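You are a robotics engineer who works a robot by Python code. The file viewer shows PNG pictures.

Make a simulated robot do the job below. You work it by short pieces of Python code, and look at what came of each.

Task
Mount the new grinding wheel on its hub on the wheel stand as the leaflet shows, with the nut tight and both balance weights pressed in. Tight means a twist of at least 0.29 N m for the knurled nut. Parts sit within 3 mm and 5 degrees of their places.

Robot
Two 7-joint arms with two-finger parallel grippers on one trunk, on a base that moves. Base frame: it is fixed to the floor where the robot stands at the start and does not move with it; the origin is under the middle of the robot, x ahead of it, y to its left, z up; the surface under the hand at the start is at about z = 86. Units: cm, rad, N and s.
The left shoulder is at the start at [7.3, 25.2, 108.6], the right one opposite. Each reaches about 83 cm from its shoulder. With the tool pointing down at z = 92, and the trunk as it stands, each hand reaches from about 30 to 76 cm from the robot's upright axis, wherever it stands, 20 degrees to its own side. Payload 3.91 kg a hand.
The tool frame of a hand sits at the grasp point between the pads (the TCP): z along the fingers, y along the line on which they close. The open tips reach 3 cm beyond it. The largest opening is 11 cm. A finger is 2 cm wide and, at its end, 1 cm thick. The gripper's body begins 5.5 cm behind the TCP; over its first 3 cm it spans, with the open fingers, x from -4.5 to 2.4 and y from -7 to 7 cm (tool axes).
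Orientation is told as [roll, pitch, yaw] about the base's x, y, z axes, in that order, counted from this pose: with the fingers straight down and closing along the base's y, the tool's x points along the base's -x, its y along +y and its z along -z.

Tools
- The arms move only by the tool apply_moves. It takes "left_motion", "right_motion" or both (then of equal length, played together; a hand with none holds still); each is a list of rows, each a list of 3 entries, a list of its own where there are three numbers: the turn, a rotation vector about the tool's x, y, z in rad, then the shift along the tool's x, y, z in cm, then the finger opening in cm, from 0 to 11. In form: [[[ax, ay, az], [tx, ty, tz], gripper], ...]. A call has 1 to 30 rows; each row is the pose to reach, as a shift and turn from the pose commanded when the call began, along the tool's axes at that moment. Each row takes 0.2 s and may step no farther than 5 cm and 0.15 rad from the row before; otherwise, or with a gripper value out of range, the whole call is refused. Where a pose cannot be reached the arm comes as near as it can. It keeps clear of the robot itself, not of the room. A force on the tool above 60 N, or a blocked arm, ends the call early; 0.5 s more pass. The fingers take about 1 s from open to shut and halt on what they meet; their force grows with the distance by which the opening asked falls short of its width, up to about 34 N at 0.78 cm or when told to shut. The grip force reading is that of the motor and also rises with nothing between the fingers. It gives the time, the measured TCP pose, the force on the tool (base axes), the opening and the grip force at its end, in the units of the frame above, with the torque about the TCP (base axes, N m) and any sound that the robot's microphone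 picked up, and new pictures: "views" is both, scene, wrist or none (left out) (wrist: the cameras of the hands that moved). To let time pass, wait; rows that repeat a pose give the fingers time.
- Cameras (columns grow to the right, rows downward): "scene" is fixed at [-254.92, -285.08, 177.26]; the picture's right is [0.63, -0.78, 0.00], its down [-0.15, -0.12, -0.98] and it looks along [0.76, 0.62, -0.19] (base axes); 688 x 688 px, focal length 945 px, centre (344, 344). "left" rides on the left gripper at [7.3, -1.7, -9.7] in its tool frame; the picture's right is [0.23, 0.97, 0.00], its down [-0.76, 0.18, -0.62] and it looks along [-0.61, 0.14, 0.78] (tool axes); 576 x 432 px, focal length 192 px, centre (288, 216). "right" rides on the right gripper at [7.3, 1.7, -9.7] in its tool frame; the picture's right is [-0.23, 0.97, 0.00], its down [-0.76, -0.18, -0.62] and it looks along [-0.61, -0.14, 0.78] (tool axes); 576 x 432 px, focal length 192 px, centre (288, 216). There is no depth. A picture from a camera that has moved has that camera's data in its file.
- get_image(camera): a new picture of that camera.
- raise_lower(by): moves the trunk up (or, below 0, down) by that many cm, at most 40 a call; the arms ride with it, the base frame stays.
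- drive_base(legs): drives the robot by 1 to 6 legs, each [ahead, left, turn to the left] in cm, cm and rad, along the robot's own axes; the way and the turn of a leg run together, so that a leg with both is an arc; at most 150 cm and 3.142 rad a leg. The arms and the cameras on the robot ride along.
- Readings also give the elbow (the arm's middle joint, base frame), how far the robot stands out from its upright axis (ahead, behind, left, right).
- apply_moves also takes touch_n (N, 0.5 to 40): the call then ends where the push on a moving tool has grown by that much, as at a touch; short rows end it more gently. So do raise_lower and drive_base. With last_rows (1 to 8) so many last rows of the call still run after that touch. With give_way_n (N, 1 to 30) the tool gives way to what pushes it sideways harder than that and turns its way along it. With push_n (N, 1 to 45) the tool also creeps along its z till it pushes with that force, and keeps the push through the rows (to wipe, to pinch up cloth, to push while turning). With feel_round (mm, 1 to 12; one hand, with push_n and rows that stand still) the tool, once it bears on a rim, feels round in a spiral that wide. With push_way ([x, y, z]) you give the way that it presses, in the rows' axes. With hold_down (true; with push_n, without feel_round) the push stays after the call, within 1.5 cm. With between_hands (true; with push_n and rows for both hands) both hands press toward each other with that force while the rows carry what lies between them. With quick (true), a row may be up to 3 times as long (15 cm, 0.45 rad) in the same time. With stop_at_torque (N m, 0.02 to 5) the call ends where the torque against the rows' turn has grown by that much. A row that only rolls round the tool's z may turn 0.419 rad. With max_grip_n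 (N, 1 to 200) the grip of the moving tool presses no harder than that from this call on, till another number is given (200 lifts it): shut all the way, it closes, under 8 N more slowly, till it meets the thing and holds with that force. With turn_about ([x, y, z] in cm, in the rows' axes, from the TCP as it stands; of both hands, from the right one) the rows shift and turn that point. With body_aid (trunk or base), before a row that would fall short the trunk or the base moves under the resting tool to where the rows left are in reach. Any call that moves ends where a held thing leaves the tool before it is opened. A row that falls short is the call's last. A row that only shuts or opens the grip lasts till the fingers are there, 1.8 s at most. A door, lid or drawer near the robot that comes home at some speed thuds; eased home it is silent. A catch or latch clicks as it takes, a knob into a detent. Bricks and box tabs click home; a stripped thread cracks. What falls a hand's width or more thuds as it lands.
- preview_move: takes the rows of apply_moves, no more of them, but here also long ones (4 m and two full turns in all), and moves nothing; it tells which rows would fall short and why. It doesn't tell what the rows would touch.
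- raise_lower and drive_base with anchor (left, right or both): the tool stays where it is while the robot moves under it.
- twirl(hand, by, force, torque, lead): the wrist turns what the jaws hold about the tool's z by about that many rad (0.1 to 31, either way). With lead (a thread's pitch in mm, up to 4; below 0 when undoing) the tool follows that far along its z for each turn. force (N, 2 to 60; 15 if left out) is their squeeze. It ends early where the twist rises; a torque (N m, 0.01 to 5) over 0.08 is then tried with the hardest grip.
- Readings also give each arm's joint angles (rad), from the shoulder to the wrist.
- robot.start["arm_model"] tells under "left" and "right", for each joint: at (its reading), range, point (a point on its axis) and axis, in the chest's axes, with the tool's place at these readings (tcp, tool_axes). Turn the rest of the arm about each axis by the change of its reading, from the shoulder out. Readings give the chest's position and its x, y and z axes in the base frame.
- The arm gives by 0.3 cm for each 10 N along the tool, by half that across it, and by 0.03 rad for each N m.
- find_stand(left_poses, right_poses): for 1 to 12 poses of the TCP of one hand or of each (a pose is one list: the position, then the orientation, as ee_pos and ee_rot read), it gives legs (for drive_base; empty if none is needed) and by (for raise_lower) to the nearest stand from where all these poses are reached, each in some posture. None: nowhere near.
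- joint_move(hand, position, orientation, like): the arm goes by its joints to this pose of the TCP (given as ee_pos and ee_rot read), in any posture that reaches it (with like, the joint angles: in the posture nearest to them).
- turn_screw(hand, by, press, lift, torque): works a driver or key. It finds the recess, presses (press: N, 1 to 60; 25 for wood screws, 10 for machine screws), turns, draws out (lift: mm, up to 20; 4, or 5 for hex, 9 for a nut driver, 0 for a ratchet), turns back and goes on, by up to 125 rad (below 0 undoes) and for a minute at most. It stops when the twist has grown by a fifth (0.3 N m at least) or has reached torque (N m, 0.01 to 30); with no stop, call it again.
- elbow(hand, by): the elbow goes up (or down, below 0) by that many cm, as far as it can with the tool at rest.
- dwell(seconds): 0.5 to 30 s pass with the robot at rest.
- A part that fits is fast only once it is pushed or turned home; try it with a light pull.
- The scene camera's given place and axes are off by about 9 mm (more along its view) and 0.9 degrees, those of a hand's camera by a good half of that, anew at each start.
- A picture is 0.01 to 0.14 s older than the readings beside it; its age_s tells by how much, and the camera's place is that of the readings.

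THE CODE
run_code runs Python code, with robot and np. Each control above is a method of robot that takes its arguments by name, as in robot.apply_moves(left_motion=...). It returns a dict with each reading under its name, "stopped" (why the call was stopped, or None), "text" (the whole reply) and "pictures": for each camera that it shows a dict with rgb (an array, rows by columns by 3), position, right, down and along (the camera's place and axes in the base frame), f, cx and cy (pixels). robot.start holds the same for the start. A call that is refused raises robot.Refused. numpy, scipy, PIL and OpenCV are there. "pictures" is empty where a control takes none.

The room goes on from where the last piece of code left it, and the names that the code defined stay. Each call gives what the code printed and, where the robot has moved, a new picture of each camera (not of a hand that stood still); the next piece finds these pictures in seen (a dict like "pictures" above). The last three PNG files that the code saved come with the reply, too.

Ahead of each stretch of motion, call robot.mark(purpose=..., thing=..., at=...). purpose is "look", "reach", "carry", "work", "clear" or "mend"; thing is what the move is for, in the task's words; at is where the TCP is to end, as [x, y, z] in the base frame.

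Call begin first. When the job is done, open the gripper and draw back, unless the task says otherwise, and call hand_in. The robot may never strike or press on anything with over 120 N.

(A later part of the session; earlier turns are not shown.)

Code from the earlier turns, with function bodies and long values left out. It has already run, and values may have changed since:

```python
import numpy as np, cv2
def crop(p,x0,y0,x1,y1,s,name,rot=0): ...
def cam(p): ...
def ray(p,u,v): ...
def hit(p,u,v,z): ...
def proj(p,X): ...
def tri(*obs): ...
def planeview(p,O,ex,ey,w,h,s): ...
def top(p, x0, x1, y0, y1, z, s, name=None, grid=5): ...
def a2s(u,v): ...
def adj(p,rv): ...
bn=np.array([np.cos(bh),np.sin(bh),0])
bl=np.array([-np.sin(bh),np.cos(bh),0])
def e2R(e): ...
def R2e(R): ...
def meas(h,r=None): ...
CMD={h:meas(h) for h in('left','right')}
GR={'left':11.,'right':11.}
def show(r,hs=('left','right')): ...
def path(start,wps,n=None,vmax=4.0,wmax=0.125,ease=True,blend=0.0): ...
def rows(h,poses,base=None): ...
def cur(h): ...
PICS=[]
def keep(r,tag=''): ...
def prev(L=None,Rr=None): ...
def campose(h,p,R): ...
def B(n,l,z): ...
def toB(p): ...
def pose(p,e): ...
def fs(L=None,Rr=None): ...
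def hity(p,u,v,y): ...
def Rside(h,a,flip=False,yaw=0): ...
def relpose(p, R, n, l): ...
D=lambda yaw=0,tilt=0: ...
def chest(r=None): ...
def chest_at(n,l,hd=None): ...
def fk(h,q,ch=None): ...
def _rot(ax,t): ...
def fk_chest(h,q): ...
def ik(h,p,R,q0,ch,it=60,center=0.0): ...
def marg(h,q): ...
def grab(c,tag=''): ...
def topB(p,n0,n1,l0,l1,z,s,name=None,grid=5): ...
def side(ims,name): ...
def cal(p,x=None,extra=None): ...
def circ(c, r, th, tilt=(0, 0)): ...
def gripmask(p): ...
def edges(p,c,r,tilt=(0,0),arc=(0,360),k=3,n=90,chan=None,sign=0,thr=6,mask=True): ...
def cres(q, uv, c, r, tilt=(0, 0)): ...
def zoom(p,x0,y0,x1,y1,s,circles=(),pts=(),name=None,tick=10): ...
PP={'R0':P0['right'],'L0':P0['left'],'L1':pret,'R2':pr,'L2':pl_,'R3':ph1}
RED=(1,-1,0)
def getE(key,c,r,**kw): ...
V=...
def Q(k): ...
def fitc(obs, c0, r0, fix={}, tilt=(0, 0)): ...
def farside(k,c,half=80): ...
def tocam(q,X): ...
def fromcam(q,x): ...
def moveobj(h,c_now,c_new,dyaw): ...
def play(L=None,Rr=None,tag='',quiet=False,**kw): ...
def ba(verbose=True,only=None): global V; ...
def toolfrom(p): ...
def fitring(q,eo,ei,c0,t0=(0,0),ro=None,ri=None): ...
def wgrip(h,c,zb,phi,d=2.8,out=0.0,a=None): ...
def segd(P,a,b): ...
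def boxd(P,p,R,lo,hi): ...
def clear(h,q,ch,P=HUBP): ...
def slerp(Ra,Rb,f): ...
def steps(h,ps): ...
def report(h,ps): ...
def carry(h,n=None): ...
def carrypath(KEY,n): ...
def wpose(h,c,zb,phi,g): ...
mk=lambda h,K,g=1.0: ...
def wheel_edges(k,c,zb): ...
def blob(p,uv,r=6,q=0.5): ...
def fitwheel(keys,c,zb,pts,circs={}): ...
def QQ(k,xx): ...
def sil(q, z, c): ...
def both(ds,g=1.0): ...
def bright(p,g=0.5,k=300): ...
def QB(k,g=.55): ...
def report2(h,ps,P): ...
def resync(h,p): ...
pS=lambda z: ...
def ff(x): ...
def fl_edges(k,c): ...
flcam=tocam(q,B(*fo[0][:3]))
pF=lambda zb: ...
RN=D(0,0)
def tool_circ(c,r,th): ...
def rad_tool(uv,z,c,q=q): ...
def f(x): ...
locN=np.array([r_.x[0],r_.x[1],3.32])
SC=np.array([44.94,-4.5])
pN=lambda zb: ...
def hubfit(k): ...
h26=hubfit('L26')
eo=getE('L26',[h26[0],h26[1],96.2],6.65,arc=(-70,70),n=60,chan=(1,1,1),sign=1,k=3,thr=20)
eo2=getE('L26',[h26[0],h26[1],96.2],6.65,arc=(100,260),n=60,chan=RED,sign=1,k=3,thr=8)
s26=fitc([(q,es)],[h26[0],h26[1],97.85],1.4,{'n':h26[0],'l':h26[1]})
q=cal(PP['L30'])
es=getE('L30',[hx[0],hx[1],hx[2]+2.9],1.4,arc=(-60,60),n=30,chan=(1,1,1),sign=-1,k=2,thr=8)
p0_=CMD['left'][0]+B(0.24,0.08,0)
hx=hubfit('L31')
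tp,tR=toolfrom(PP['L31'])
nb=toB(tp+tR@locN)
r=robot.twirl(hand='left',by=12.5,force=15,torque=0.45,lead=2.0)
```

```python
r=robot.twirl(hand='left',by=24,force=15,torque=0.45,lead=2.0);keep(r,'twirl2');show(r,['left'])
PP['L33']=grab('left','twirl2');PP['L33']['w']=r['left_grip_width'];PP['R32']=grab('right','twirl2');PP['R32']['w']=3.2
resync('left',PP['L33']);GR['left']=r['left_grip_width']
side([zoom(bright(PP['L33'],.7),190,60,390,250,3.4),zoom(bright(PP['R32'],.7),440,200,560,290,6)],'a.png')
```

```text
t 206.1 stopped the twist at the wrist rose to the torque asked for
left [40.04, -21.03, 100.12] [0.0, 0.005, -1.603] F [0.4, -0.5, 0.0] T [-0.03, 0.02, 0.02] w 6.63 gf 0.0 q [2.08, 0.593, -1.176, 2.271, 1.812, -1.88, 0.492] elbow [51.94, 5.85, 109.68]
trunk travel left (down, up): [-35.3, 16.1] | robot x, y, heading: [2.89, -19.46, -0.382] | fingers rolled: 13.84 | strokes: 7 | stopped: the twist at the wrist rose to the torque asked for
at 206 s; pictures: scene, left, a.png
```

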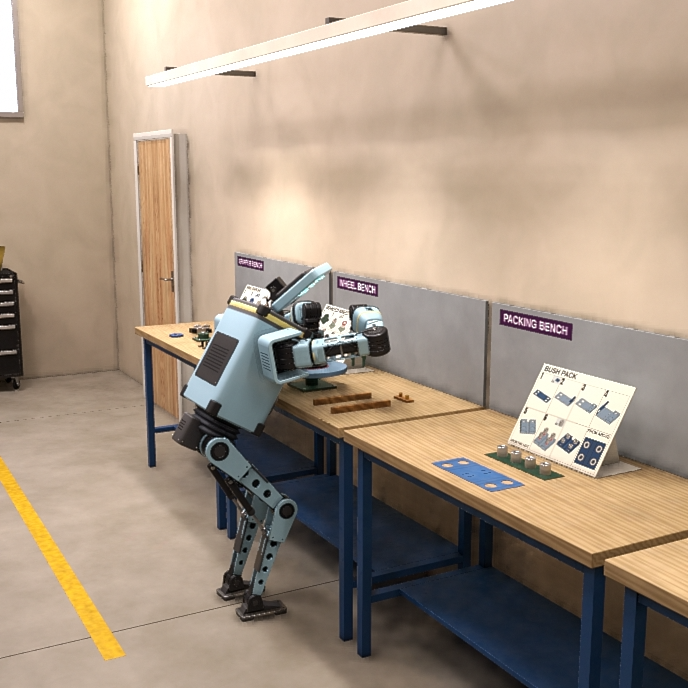

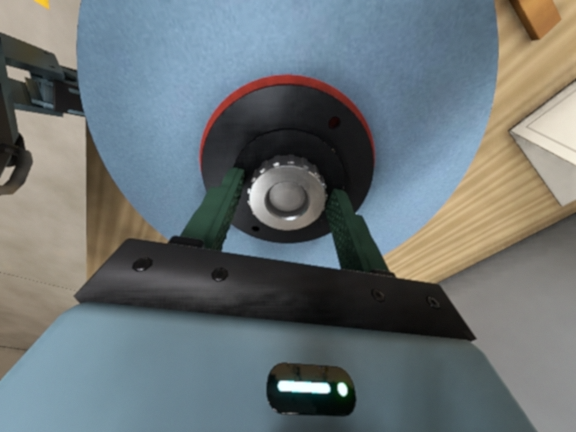

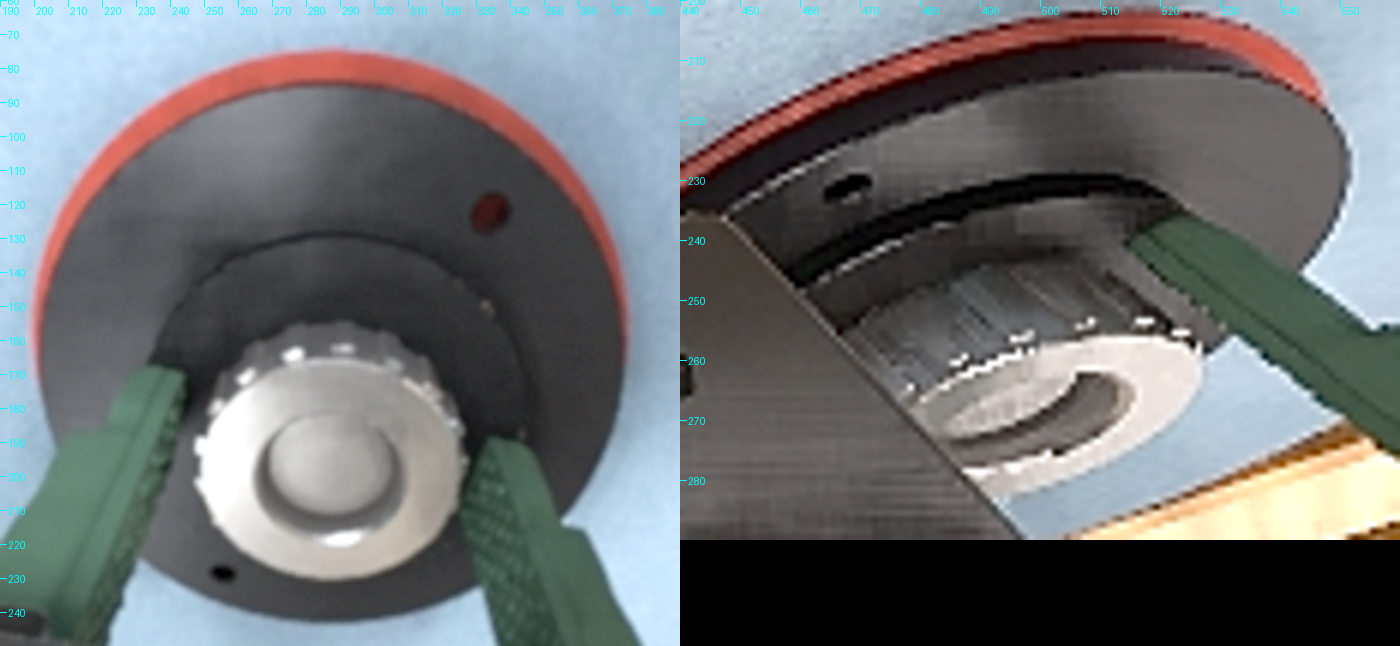

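```python
WT={'L':np.array([67.29,-40.82,88.07]),'R':np.array([67.33,-45.83,88.05])}
def QK(k): return dict(PP[k],**{a_:b_ for a_,b_ in (Q(k) if 'x'+k in V else cal(PP[k])).items() if a_!='rgb'})
ims=[]
for k in('R3','R20','R21','R32'):
    uv=proj(QK(k),[B(*WT['L']),B(*WT['R'])]);x0,y0=(uv.min(0)-22).astype(int);x1,y1=(uv.max(0)+22).astype(int)
    ims.append(zoom(QK(k),x0,y0,x1,y1,4,[(WT[s]-[0,0,d],.8) for s in'LR' for d in(0,1.5)]))
side(ims,'a.png')
hx=hubfit('L33');q=cal(PP['L33'])
h1=fitc([(q,getE('L33',toB(hit(q,334,122.3,hx[2]+1.15)),.4,n=30,chan=(0,1,1),sign=1,k=3,thr=4))],toB(hit(q,334,122.3,hx[2]+1.15)),.4,{'z':hx[2]+1.15});print(h1,h1[0][:2]-hx[:2])
h2=toB(hit(q,255.3,228.7,hx[2]+1.15));print(h2,h2[:2]-hx[:2])
zoom(bright(PP['L33'],.6),320,108,350,138,14,[(h1[0][:3],h1[0][3])],tick=5,name='b.png')
```

```text
L33 hub axis / wheel top [44.879 -4.503 94.875] 0.13 60 40
(array([44.913,  1.071, 96.025,  0.382]), 0.18, 30) [0.03448007 5.57442133]
[ 44.84341802 -10.09528289  96.02489058] [-0.03510192 -5.59186157]
at 206 s; pictures: a.png, b.png
```

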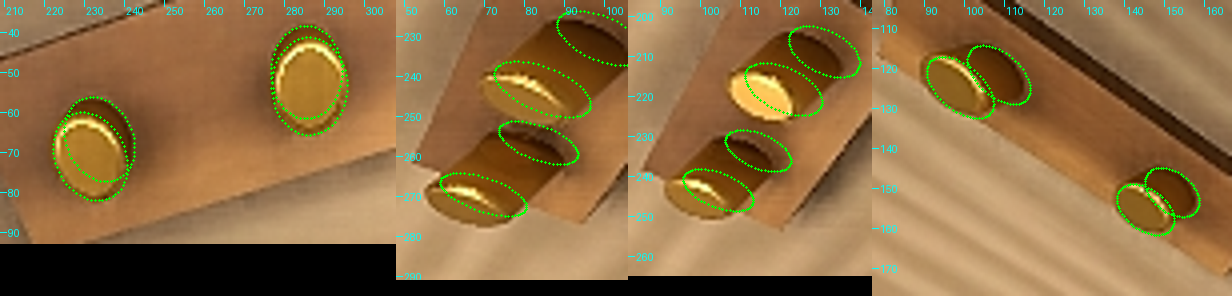

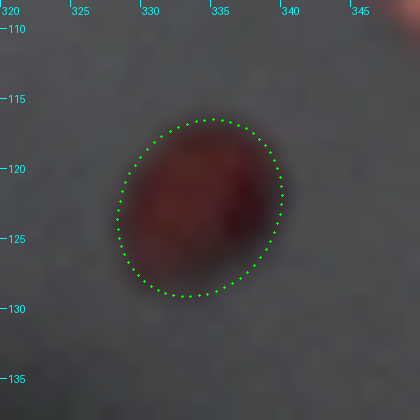

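```python
RWt=D(np.pi/2,0);pl_w=B(43,21,104);RLw=D(np.radians(-28),0)
print(proj(campose('left',pl_w,RLw),[B(SC[0],SC[1]+5.58,96.1),B(SC[0],SC[1]-5.58,96.1)]).round())
l0=cur('left')
Lp=path(l0,[(l0[0]+[0,0,3.5],l0[1],6.6),(pl_w,RLw,6.6)],vmax=3.8,blend=.5)
pw=B(WT['L'][0],WT['L'][1],92.6)
Rp=path(cur('right'),[(pw+B(-1.5,1.2,3.5),RWt,3.2),(pw,RWt,3.2)],n=len(Lp),blend=.6)
r=prev(L=Lp+[Lp[-1]]*3,Rr=Rp+[(pw-[0,0,2.6],RWt,3),(B(SC[0],SC[1]+5.58,102),RWt,3),(B(SC[0],SC[1]+5.58,99),RWt,3)]);print(steps('left',Lp),steps('right',Rp))
if 'left hand would' not in r['text'] and 'every row' in prev(L=Lp,Rr=Rp)['text']:
    robot.mark(purpose='reach',thing='first balance weight',at=(pw-[0,0,2.6]).round(1).tolist())
    r=play(L=Lp,Rr=Rp,views='wrist',tag='preW1');PP['L34'],PP['R33']=[[p for p in PICS[-2:] if p['cam']==h][0] for h in('left','right')]
    side([zoom(PP['R33'],240,90,330,210,6,[(WT[s]-[0,0,d],.8) for s in'LR' for d in(0,1.5)]),zoom(bright(PP['L34'],.7),40,120,200,250,4.5)],'a.png')
```

```text
[[131. 219.]
 [ 58. 237.]]
right hand would fall short: row 12, 13 (row 12: the arm would meet the robot's body; short by 2.9 cm and 0.0 rad; the last pose is in reach with the trunk moved by 15.0 cm; with body_aid the robot looks for a place from which the rows are in reach)
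(3.45, 0.099) (2.47, 0.081)
every row is in reach
t 208.7 stopped None
left [47.61, 3.36, 104.22] [0.005, -0.003, -0.874] F [-0.6, 0.7, 0.1] T [0.0, -0.01, 0.0] w 6.63 gf 0.0 q [2.274, 1.466, -1.223, 2.286, 1.936, -1.941, 0.4] elbow [36.62, 29.4, 110.98]
right [47.15, -63.13, 92.07] [0.006, -0.009, 1.187] F [-1.0, 0.2, -0.5] T [0.02, 0.0, 0.01] w 3.22 gf 0.1 q [2.079, 0.7, -1.466, 1.515, 1.559, -1.656, -0.756] elbow [18.42, -73.39, 108.43]
left joints allow a turn about the tool's z of: [3.316, -2.618] | right joints allow a turn about the tool's z of: [3.665, -2.094] | trunk travel left (down, up): [-35.3, 16.1] | robot x, y, heading: [2.89, -19.46, -0.382]
   left bench meas [ 42.88  20.95 104.22] cmd [ 43.  21. 104.]
   right bench meas [ 67.37 -40.87  92.07] cmd [ 67.29 -40.82  92.6 ]
at 209 s; pictures: scene, right, left, a.png
```

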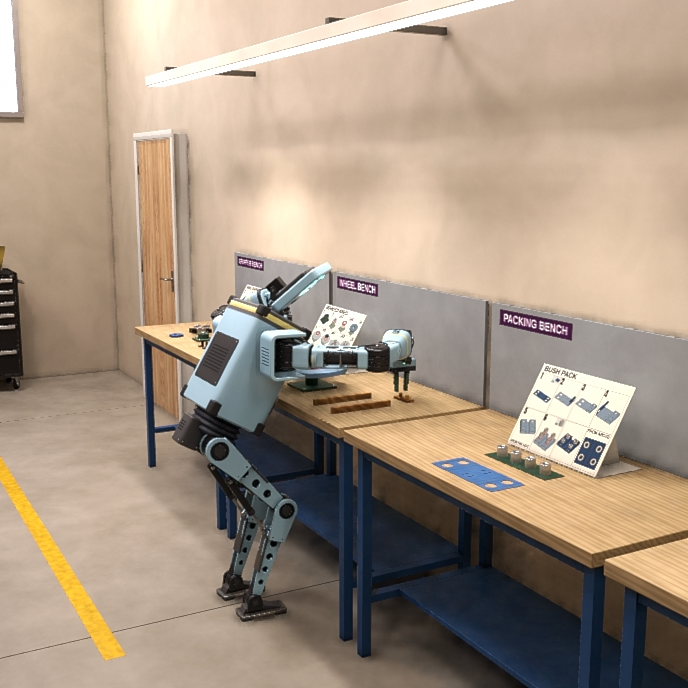

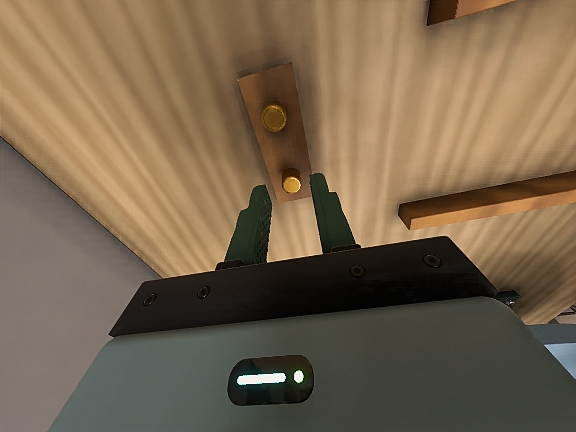

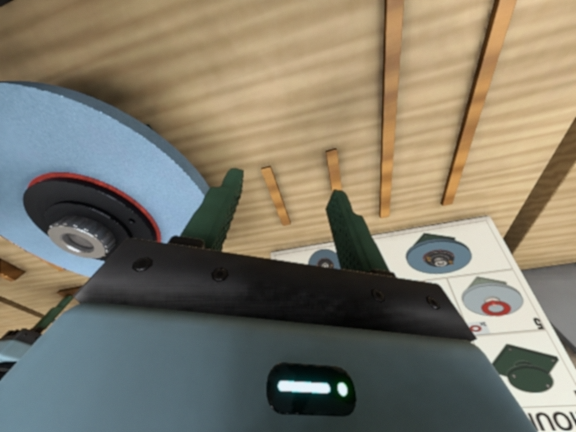

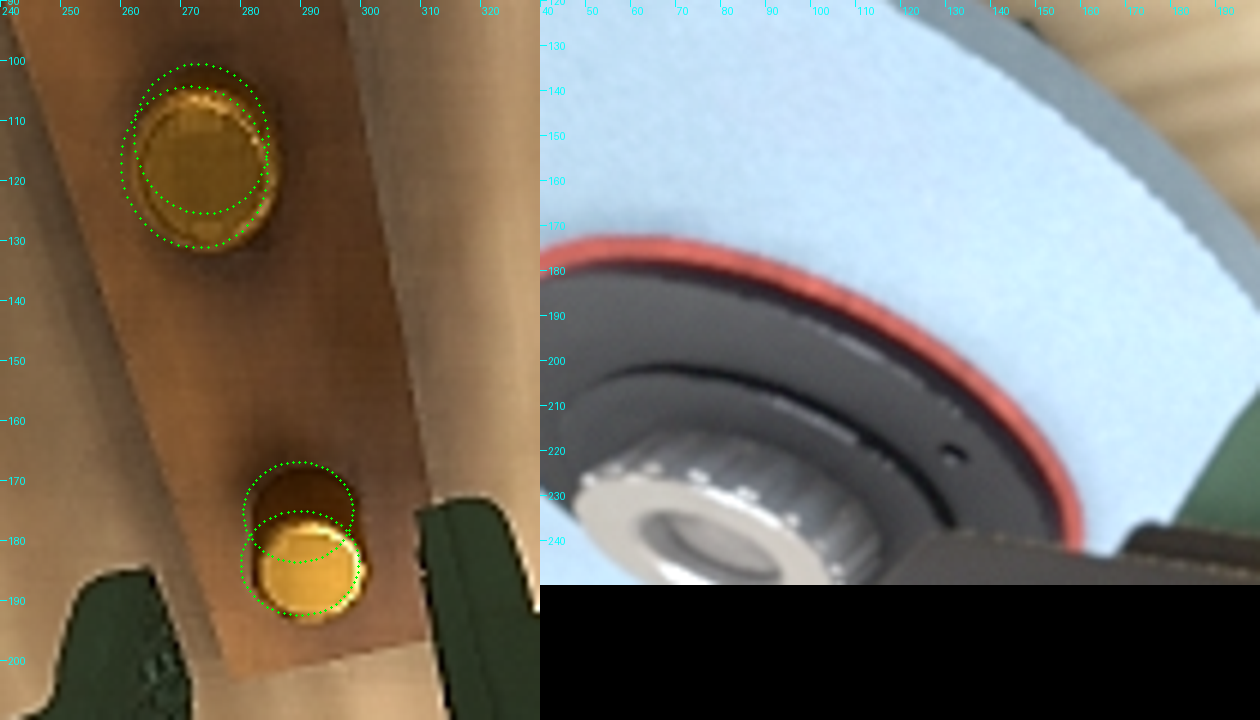

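```python
resync('right',PP['R33']);print(toB(CMD['right'][0]),R2e(CMD['right'][1]))
for tilt in(0.2,0.3,0.4):
    Rt=D(np.pi/2,tilt);zt=Rt[:,2];print('tilt',tilt)
    g=B(*WT['L'][:2],87.5)-2.4*zt
    at=lambda l,z:B(SC[0],l,z)-2.4*zt
    prev(Rr=[(g,Rt,3),(g+[0,0,6],Rt,3),(B(56,-22,102),Rt,3),(at(-4.5,101),Rt,3),(at(SC[1]+5.58,100.5),Rt,3),(at(SC[1]+5.58+1,96.6),Rt,3)])
BR_=(1,0,-1)
for s in'LR':
    obs=[]
    for k in('R3','R33','R32'):
        f0,f1=farside(k,WT[s],85);obs.append((QK(k),getE(k,WT[s]+[0,0,.1],.78,arc=(f0,f1),n=30,k=3,thr=6)))
    print(s,fitc(obs,WT[s],.78))
print(tri((QK('R33'),291.6,185.2),(QK('R3'),286.4,53.7),(QK('R21'),115,219.5))[0]@np.array([bn,bl,[0,0,1]]).T)
```

```text
[ 67.32246932 -40.86185002  92.13820386] [ 0.00626097 -0.00840363  1.18724039]
tilt 0.2
every row is in reach
tilt 0.3
every row is in reach
tilt 0.4
every row is in reach
L (array([ 67.135, -40.858,  88.371,   0.725]), 0.25, 87)
R (array([ 67.196, -45.792,  88.417,   0.719]), 0.3, 88)
[ 67.12006441 -40.84873053  88.43862736]
at 209 s; pictures: scene
```

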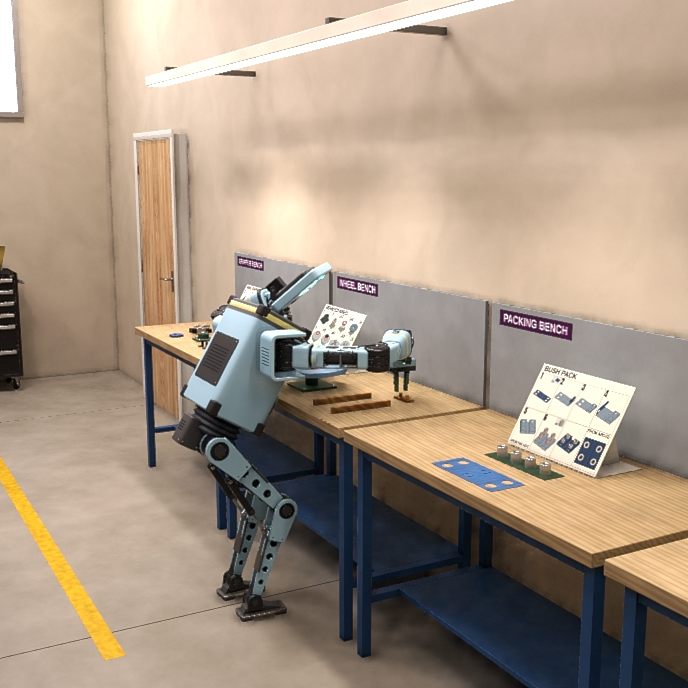

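```python
WT={'L':np.array([67.13,-40.85,88.4]),'R':np.array([67.19,-45.8,88.4])}
q=cal(PP['R33']);wl=toB(hit(q,291.6,185.2,88.4));print(wl)
Rt=D(np.pi/2,0.22);zt=Rt[:,2]
gW=B(wl[0],wl[1]+0.3,87.3)-3.1*zt
Rp=path(cur('right'),[(gW+[0,0,1.0],Rt,3.0),(gW,Rt,2.8)],n=5)
r=play(Rr=Rp,views='wrist',tag='atW1',touch_n=5);PP['R34']=PICS[-1]
if not r['stopped']:
    r=play(Rr=[(gW,Rt,0.0)],max_grip_n=200,views='wrist',tag='gripW1');PP['R35']=PICS[-1]
    if 1.2<r['right_grip_width']<1.8:
        robot.mark(purpose='carry',thing='first balance weight',at=(B(SC[0],SC[1]+5.88,96.85)-3.1*zt).round(1).tolist())
        r=play(Rr=[(gW+[0,0,d],Rt,0.0) for d in(0.3,0.8,1.6,2.6)],views='wrist',tag='liftW1');PP['R36']=PICS[-1]
        side([zoom(PP[k],255,150,325,220,6.5,tick=5) for k in('R34','R35','R36')],'a.png')
```

```text
[ 67.15195437 -40.88145707  88.4       ]
t 210.6 stopped None
right [46.79, -63.45, 90.42] [-0.008, -0.219, 1.188] F [0.2, 0.0, -1.0] T [-0.01, 0.0, 0.0] w 2.91 gf 0.0 q [2.0, 0.794, -1.412, 1.539, 1.653, -1.503, -0.836] elbow [15.46, -74.7, 106.84]
right joints allow a turn about the tool's z of: [3.84, -2.094] | trunk travel left (down, up): [-35.3, 16.1] | robot x, y, heading: [2.89, -19.46, -0.382]
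   right bench meas [ 67.15 -41.3   90.42] cmd [ 67.15 -41.26  90.33]
t 211.2 stopped None
right [46.8, -63.47, 90.42] [-0.008, -0.219, 1.188] F [0.7, 0.5, 0.7] T [0.02, 0.02, 0.02] w 1.45 gf 33.3 q [2.0, 0.794, -1.412, 1.538, 1.653, -1.503, -0.836] elbow [15.46, -74.7, 106.84]
right joints allow a turn about the tool's z of: [3.84, -2.094] | trunk travel left (down, up): [-35.3, 16.1] | robot x, y, heading: [2.89, -19.46, -0.382]
   right bench meas [ 67.17 -41.32  90.42] cmd [ 67.15 -41.26  90.33]
t 212.5 stopped None
right [46.78, -63.44, 92.89] [-0.006, -0.219, 1.188] F [-0.3, 1.0, -0.2] T [0.02, -0.01, 0.0] w 1.45 gf 34.3 q [2.035, 0.791, -1.388, 1.534, 1.676, -1.553, -0.827] elbow [15.66, -74.66, 107.58]
right joints allow a turn about the tool's z of: [3.84, -2.094] | trunk travel left (down, up): [-35.3, 16.1] | robot x, y, heading: [2.89, -19.46, -0.382]
   right bench meas [ 67.14 -41.3   92.89] cmd [ 67.15 -41.26  92.93]
at 212 s; pictures: scene, right, a.png
```

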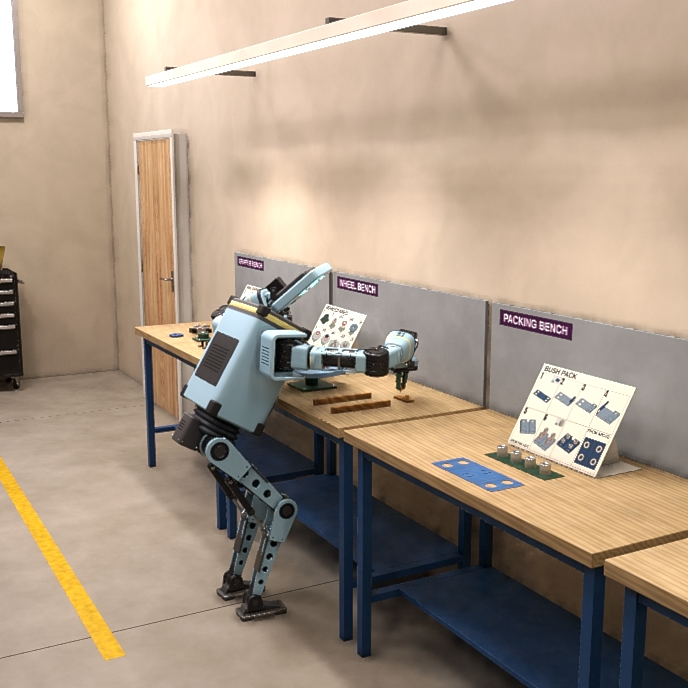

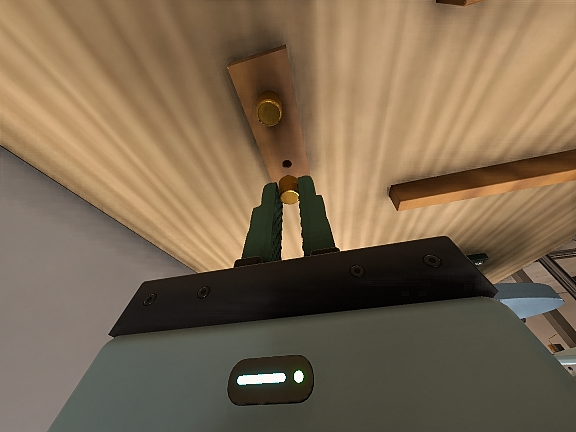

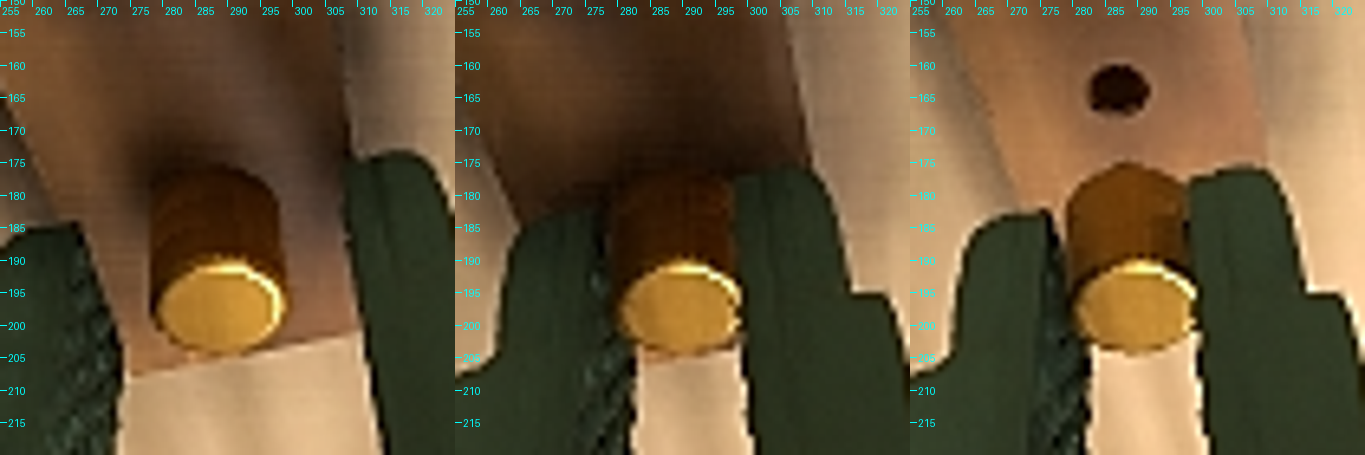

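```python
def holefit(k,uv,z,r=.4,chan=(1,1,1),thr=5):
    q=cal(PP[k]);c=toB(hit(q,*uv,z));e=getE(k,c,r,n=30,chan=chan,sign=1,k=2,thr=thr,mask=False);return fitc([(q,e)],c,r,{'z':z})
print('block hole',holefit('R36',(287,163.7),86.55))
print('block top z',[tri((QK('R36'),*a_),(QK('R3'),*b_))[0][2].round(2) for a_,b_ in(((228,66.5),(219.5,96.3)),((286,46),(198.5,51.3)))])
ZPL=96.08;HF=np.array([SC[0]+0.035,SC[1]+5.58]);HN=np.array([SC[0]-0.035,SC[1]-5.58])
offW=gW-B(wl[0],wl[1],86.55)
pH=lambda H,dz:B(*H,ZPL+dz)+offW
Rp=path(cur('right'),[(B(64,-35,100),Rt,0),(B(47,-6,104.3),Rt,0),(pH(HF,3.6),Rt,0),(pH(HF,2.5),Rt,0)],vmax=3.8,blend=.6)
r=prev(Rr=Rp);print([toB(p[0]).round(1).tolist() for p in Rp[-8:]])
if 'every row' in r['text']:
    r=play(Rr=Rp,views='wrist',tag='hoverW1');PP['R37']=PICS[-1];PP['L35']=grab('left','hoverW1');PP['L35']['w']=6.6
    side([zoom(PP['R36'],265,148,310,193,10,tick=5),zoom(bright(PP['R37'],.6),265,148,310,193,10,tick=5),zoom(bright(PP['L35'],.7),100,200,170,260,7)],'a.png')
```

```text
block hole (array([ 67.082, -40.507,  86.55 ,   0.41 ]), 0.12, 30)
block top z [np.float64(86.84), np.float64(86.81)]
every row is in reach
[[54.0, -17.9, 102.5], [52.1, -14.8, 103.0], [50.3, -11.7, 103.5], [48.5, -8.6, 103.9], [46.9, -5.4, 104.1], [45.8, -2.0, 103.8], [45.1, 0.3, 103.2], [45.0, 0.7, 102.4]]
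t 216.1 stopped None
right [41.93, -16.26, 102.32] [-0.008, -0.219, 1.188] F [-0.2, 0.0, 0.6] T [-0.01, 0.02, -0.01] w 1.45 gf 33.4 q [2.33, -0.162, -1.401, 1.585, 1.745, -1.485, 0.208] elbow [32.31, -49.22, 116.23]
right joints allow a turn about the tool's z of: [2.967, -3.142] | trunk travel left (down, up): [-35.3, 16.1] | robot x, y, heading: [2.89, -19.46, -0.382]
   right bench meas [ 44.97   0.63 102.32] cmd [ 44.97   0.7  102.36]
at 216 s; pictures: scene, right, a.png
```

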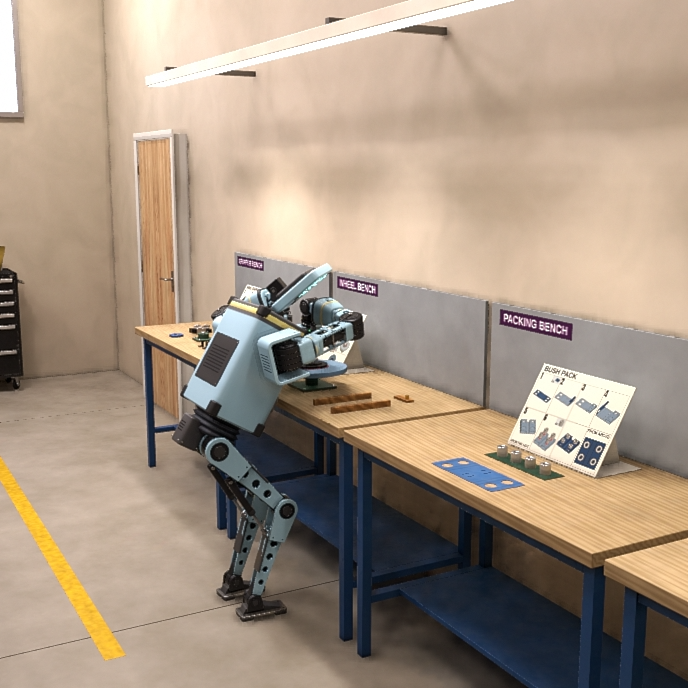

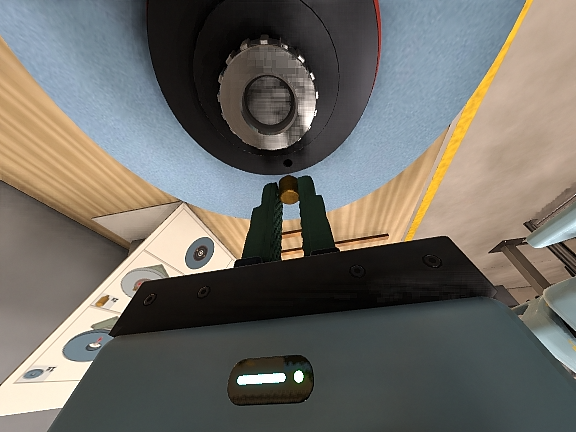

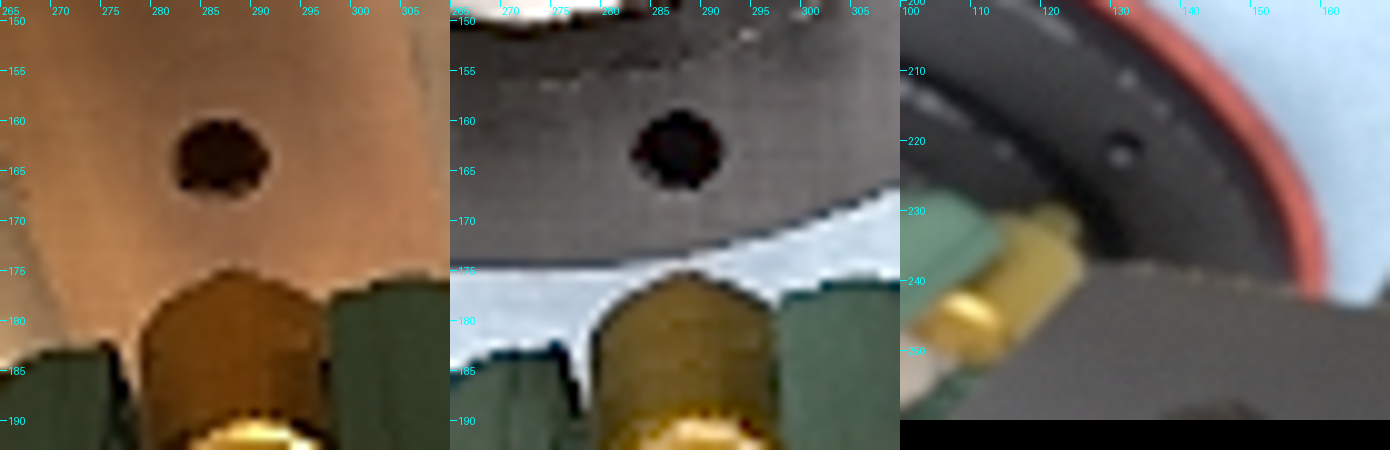

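```python
qR,qL=cal(PP['R37']),cal(PP['L35'])
hf=holefit('R37',(287.8,162.9),ZPL,thr=3);print(hf);uvH=proj(qR,B(*hf[0][:3]));print(uvH)
Xh,e1=tri((qR,*uvH),(qL,132.0,221.3));Xt,e2=tri((qR,289.8,197.6),(qL,107.6,248.3));print('hole',toB(Xh).round(2),e1,'weight top',toB(Xt).round(2),e2,'diff',toB(Xh-Xt).round(2))
hx=hubfit('R37')
side([zoom(bright(PP['R37'],.6),270,180,310,215,14,[(toB(Xt),.66)],tick=5),zoom(bright(PP['L35'],.7),95,212,145,262,12,[(toB(Xt),.66),(toB(Xt)-[0,0,.1],.75),(toB(Xt)-[0,0,1.5],.75),(toB(Xt)-[0,0,2.2],.35),(toB(Xh),.4)],tick=5)],'a.png')
```

```text
(array([44.992,  1.102, 96.08 ,  0.391]), 0.06, 30)
[287.831665   163.23247463]
hole [44.98  1.11 96.06] [0.02, 0.02] weight top [ 45.06   1.15 100.22] [0.02, 0.02] diff [-0.09 -0.04 -4.16]
R37 hub axis / wheel top [44.942 -4.49  94.928] 0.13 65 9
at 216 s; pictures: a.png
```

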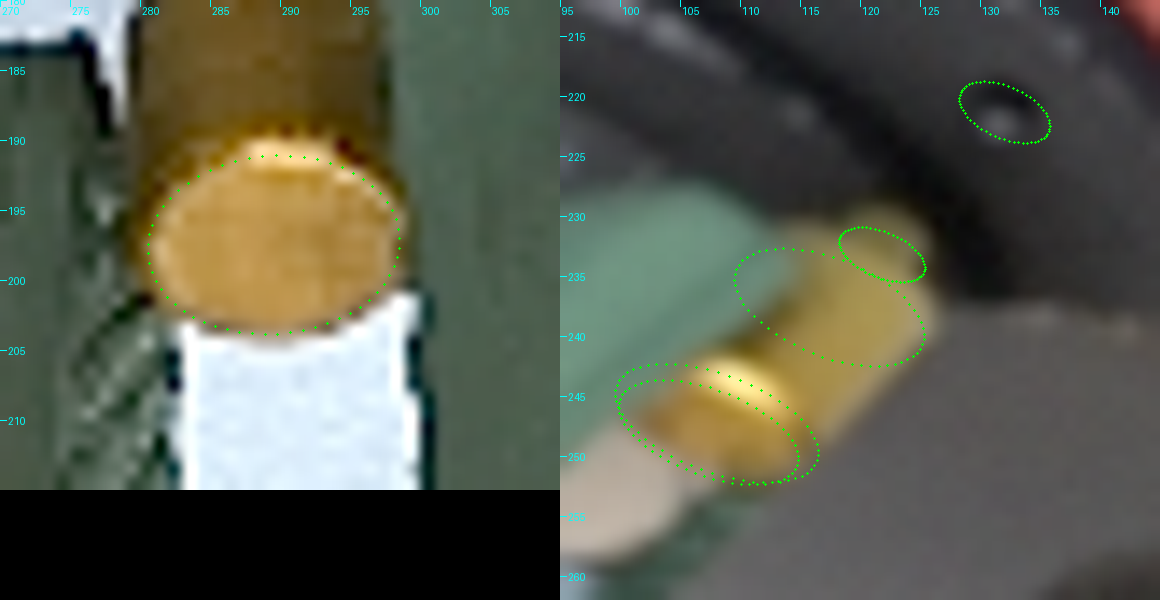

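```python
p0_=CMD['right'][0]+B(-0.08,0.01,0);zh=meas('right')[0][2]
r=play(Rr=[(p0_-[0,0,d],Rt,0.0) for d in(0.4,0.9,1.3,1.55,1.75,1.95,2.15,2.35,2.55,2.75)],touch_n=4,views='wrist',tag='downW1');PP['R38']=PICS[-1];PP['L36']=grab('left','downW1');PP['L36']['w']=6.6
print('went down',zh-meas('right')[0][2])
side([zoom(bright(PP['R38'],.6),265,155,315,210,11,tick=5),zoom(bright(PP['L36'],.7),105,205,155,255,12,[(toB(Xh),.4),(toB(Xh),.75)],tick=5)],'a.png')
```

```text
t 218.2 stopped stopped in row 8 (right hand): the force on the tool changed by as much as was asked; the commanded pose now lies on the row's line, as far along as the tool got
right [41.95, -16.0, 100.31] [-0.006, -0.217, 1.189] F [1.7, -1.0, -0.8] T [-0.09, -0.07, -0.05] w 1.45 gf 33.5 q [2.299, -0.161, -1.431, 1.611, 1.71, -1.461, 0.223] elbow [32.76, -49.56, 115.18]
right joints allow a turn about the tool's z of: [2.793, -3.142] | trunk travel left (down, up): [-35.1, 16.4] | robot x, y, heading: [2.89, -19.46, -0.382] | stopped in row 8 (right hand): the force on the tool changed by as much as was asked; the commanded pose now lies on the row's line, as far along as the tool got
   right bench meas [ 44.89   0.88 100.31] cmd [ 44.9    0.71 100.31]
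went down 2.009999999999991
at 218 s; pictures: scene, right, a.png
```

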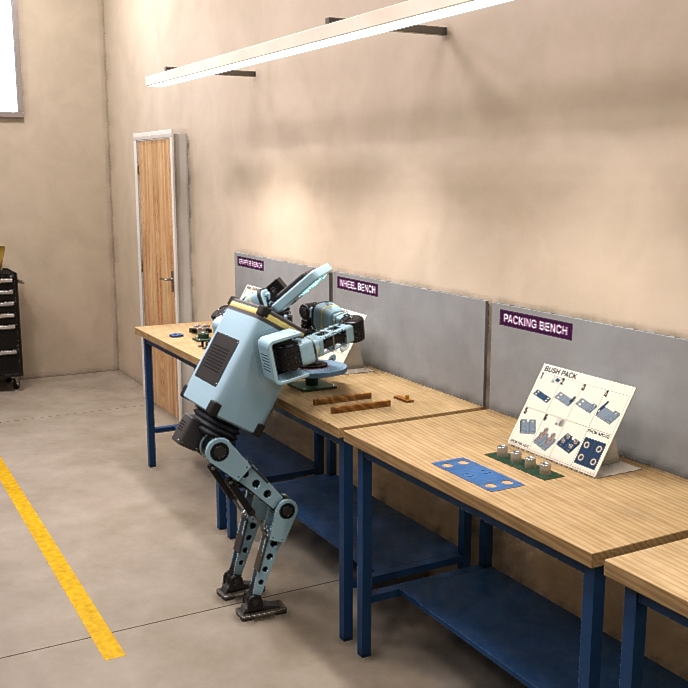

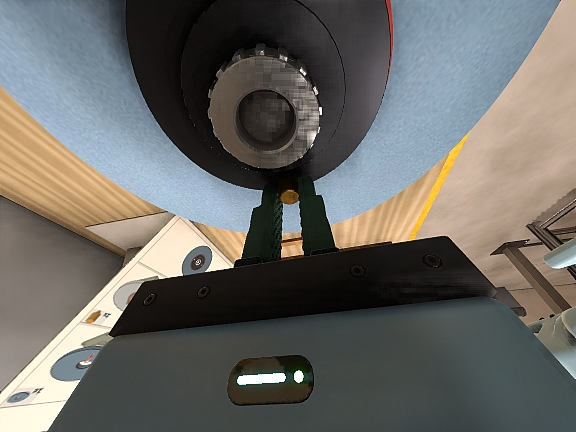

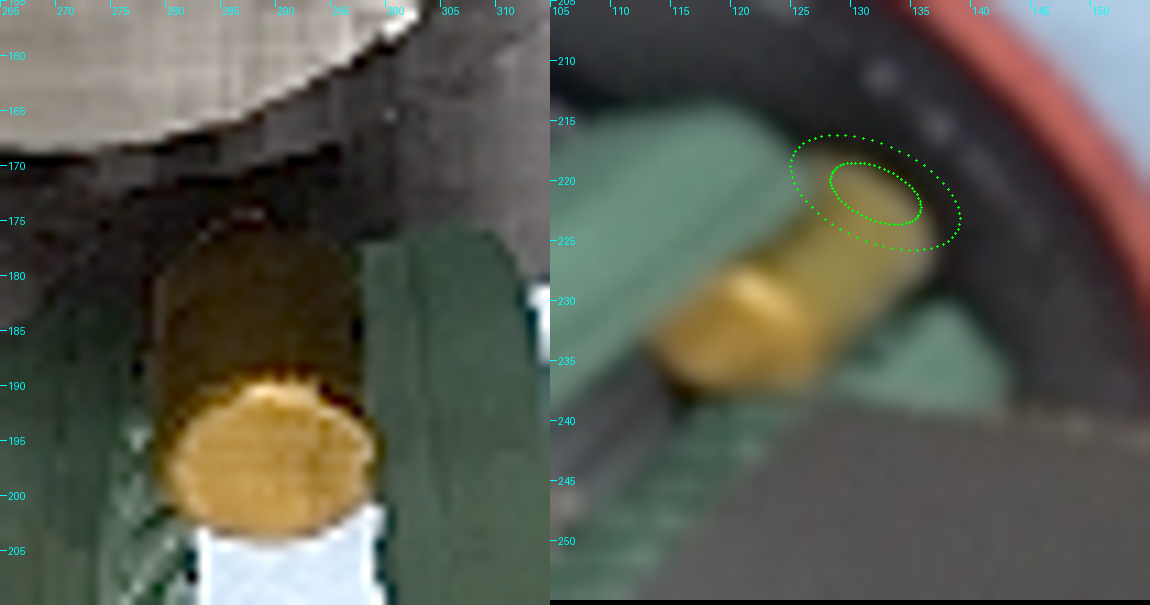

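```python
robot.mark(purpose='work',thing='first balance weight',at=(CMD['right'][0]-[0,0,.45]).round(1).tolist())
p0_=CMD['right'][0]+B(0.04,-0.03,0)
r=play(Rr=[(p0_-[0,0,d],Rt,0.0) for d in np.arange(0.12,1.6,0.13)],touch_n=25,views='wrist',tag='pressW1');PP['R39']=PICS[-1];PP['L37']=grab('left','pressW1');PP['L37']['w']=6.6
print('went down',zh-meas('right')[0][2]);print([l for l in r['text'].split('\n') if 'sound' in l or 'click' in l])
side([zoom(bright(PP['R39'],.6),265,155,315,210,11,tick=5),zoom(bright(PP['L37'],.7),105,205,155,255,12,[(toB(Xh),.4),(toB(Xh),.75),(toB(Xh)+[0,0,1.7],.66)],tick=5)],'a.png')
```

```text
t 220.9 stopped None
right [41.89, -16.26, 99.67] [-0.008, -0.229, 1.187] F [3.2, -1.1, 18.0] T [0.02, -0.04, -0.04] w 1.46 gf 33.9 q [2.281, -0.152, -1.438, 1.627, 1.689, -1.443, 0.23] elbow [32.76, -49.88, 114.97]
right joints allow a turn about the tool's z of: [2.793, -3.142] | trunk travel left (down, up): [-35.1, 16.4] | robot x, y, heading: [2.9, -19.45, -0.382] | heard: snap
   right bench meas [44.93  0.62 99.67] cmd [44.94  0.68 98.76]
went down 2.6499999999999915
[]
at 221 s; pictures: scene, right, a.png
```

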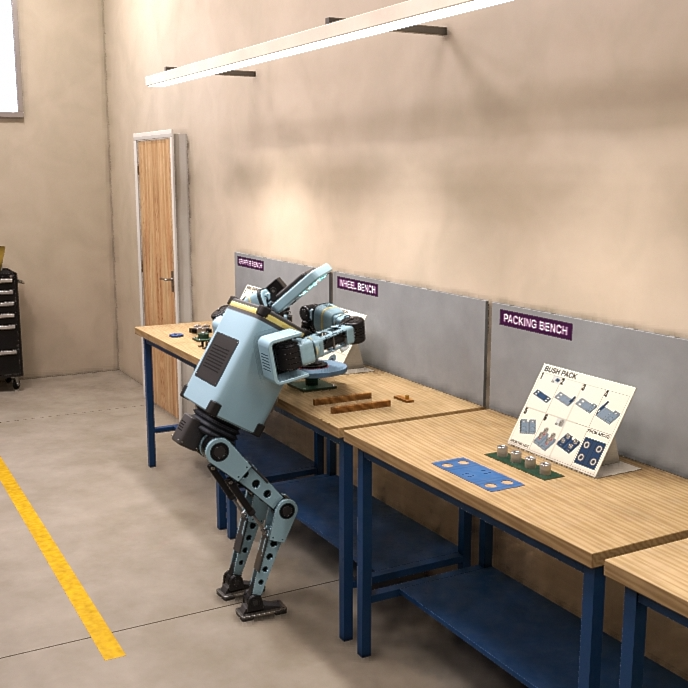

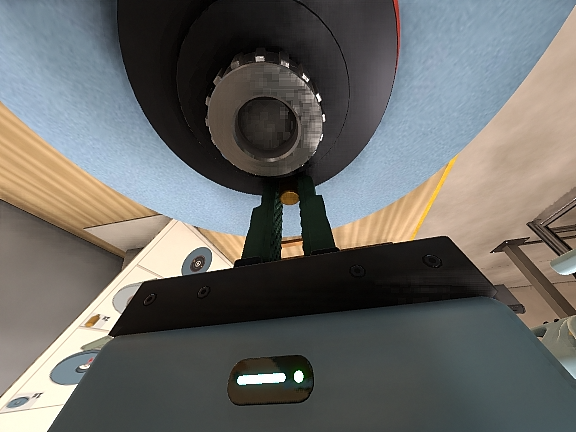

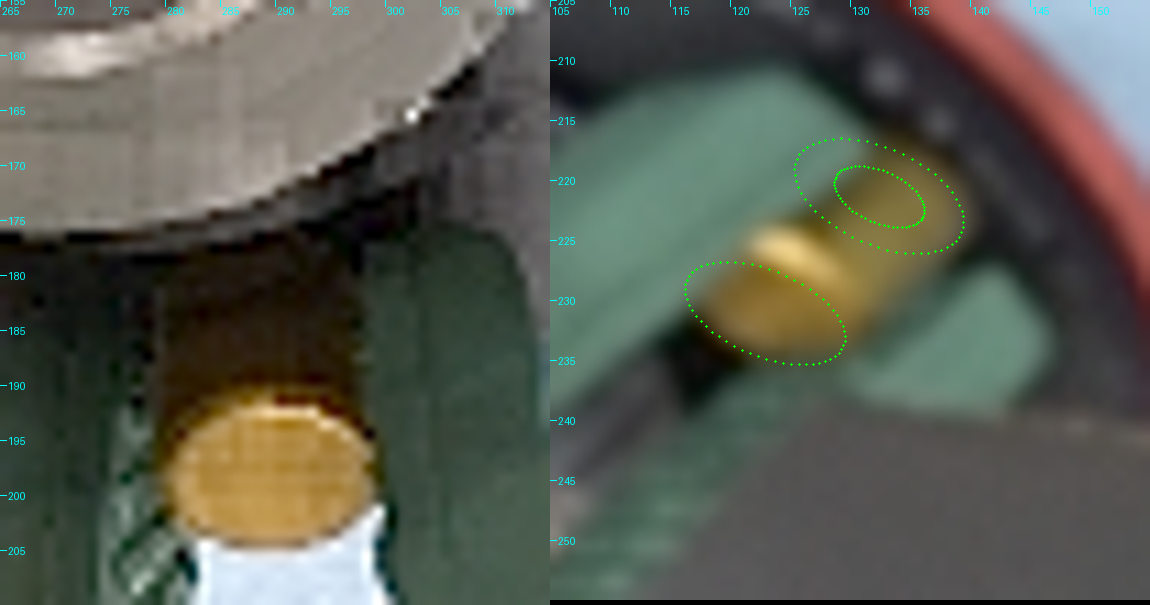

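```python
pz=lambda z:np.r_[CMD['right'][0][:2],z]
r=play(Rr=[(pz(99.3),Rt,0.),(pz(99.75),Rt,0.),(pz(99.95),Rt,0.),(pz(99.95),Rt,0.),(pz(99.95),Rt,0.)],tag='pullW1')
print(r.get('right_mean force'))
```

```text
t 222.0 stopped None
right [41.89, -16.32, 99.97] [-0.009, -0.218, 1.188] F [2.1, 0.3, -1.1] T [0.02, -0.1, 0.02] w 1.45 gf 33.5 q [2.288, -0.157, -1.431, 1.62, 1.7, -1.459, 0.227] elbow [32.61, -49.31, 114.83]
right joints allow a turn about the tool's z of: [2.793, -3.142] | trunk travel left (down, up): [-35.1, 16.4] | robot x, y, heading: [2.89, -19.46, -0.382] | heard: pop
   right bench meas [44.95  0.56 99.97] cmd [44.94  0.68 99.95]
[3.18, -0.12, -3.6]
at 222 s; pictures: scene, right
```

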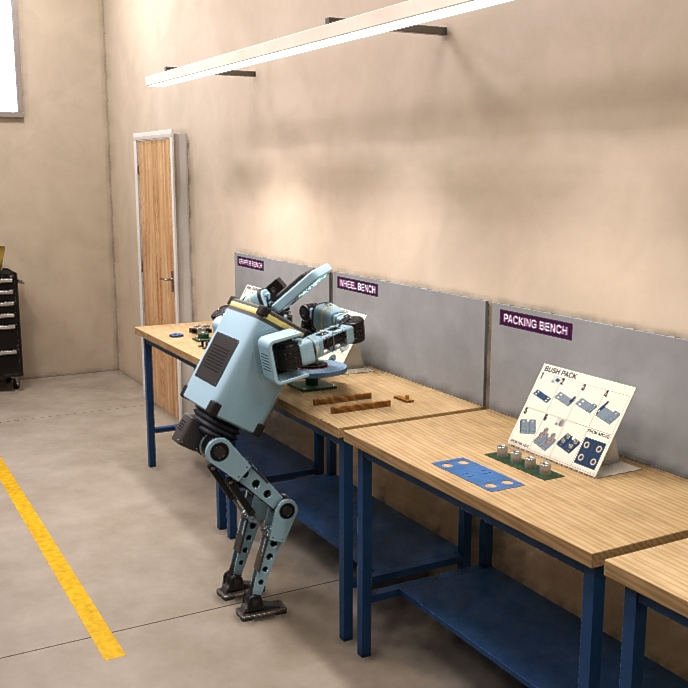

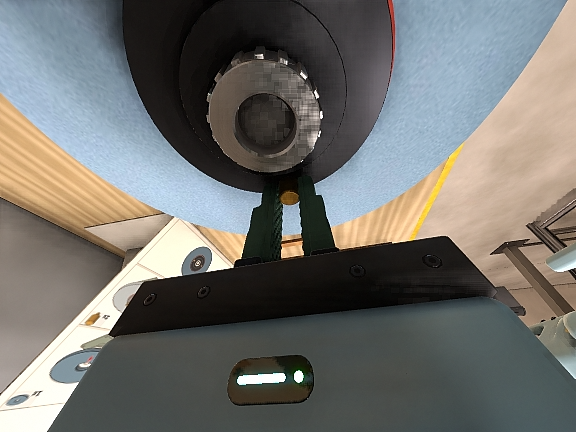

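```python
mf=toB(np.array(r['right_mean force']));print(mf)
p0_=CMD['right'][0]+B(0.05,0.0,0)
robot.mark(purpose='mend',thing='first balance weight',at=[round(p0_[0],1),round(p0_[1],1),99.7])
pz=lambda z:np.r_[p0_[:2],z]
r=play(Rr=[(pz(z),Rt,0.) for z in(99.75,99.55,99.35,99.15,98.95,98.8,98.8,99.1,99.4)],views='wrist',tag='press2W1');PP['R40']=PICS[-1];PP['L38']=grab('left','press2W1');PP['L38']['w']=6.6
side([zoom(bright(PP['R40'],.6),265,155,315,210,11,tick=5),zoom(bright(PP['L38'],.7),105,205,155,255,12,[(toB(Xh),.4),(toB(Xh),.75),(toB(Xh)+[0,0,1.5],.66)],tick=5)],'a.png')
```

```text
[ 2.99339745  1.0799869  -3.6       ]
t 224.0 stopped None
right [41.98, -16.24, 99.8] [-0.003, -0.221, 1.188] F [1.2, 0.3, 3.5] T [0.11, -0.11, -0.04] w 1.45 gf 34.0 q [2.278, -0.157, -1.435, 1.618, 1.695, -1.456, 0.225] elbow [32.56, -49.73, 114.45]
right joints allow a turn about the tool's z of: [2.793, -3.142] | trunk travel left (down, up): [-35.1, 16.4] | robot x, y, heading: [2.89, -19.46, -0.382] | heard: snap
   right bench meas [45.01  0.67 99.8 ] cmd [44.99  0.68 99.4 ]
at 224 s; pictures: scene, right, a.png
```

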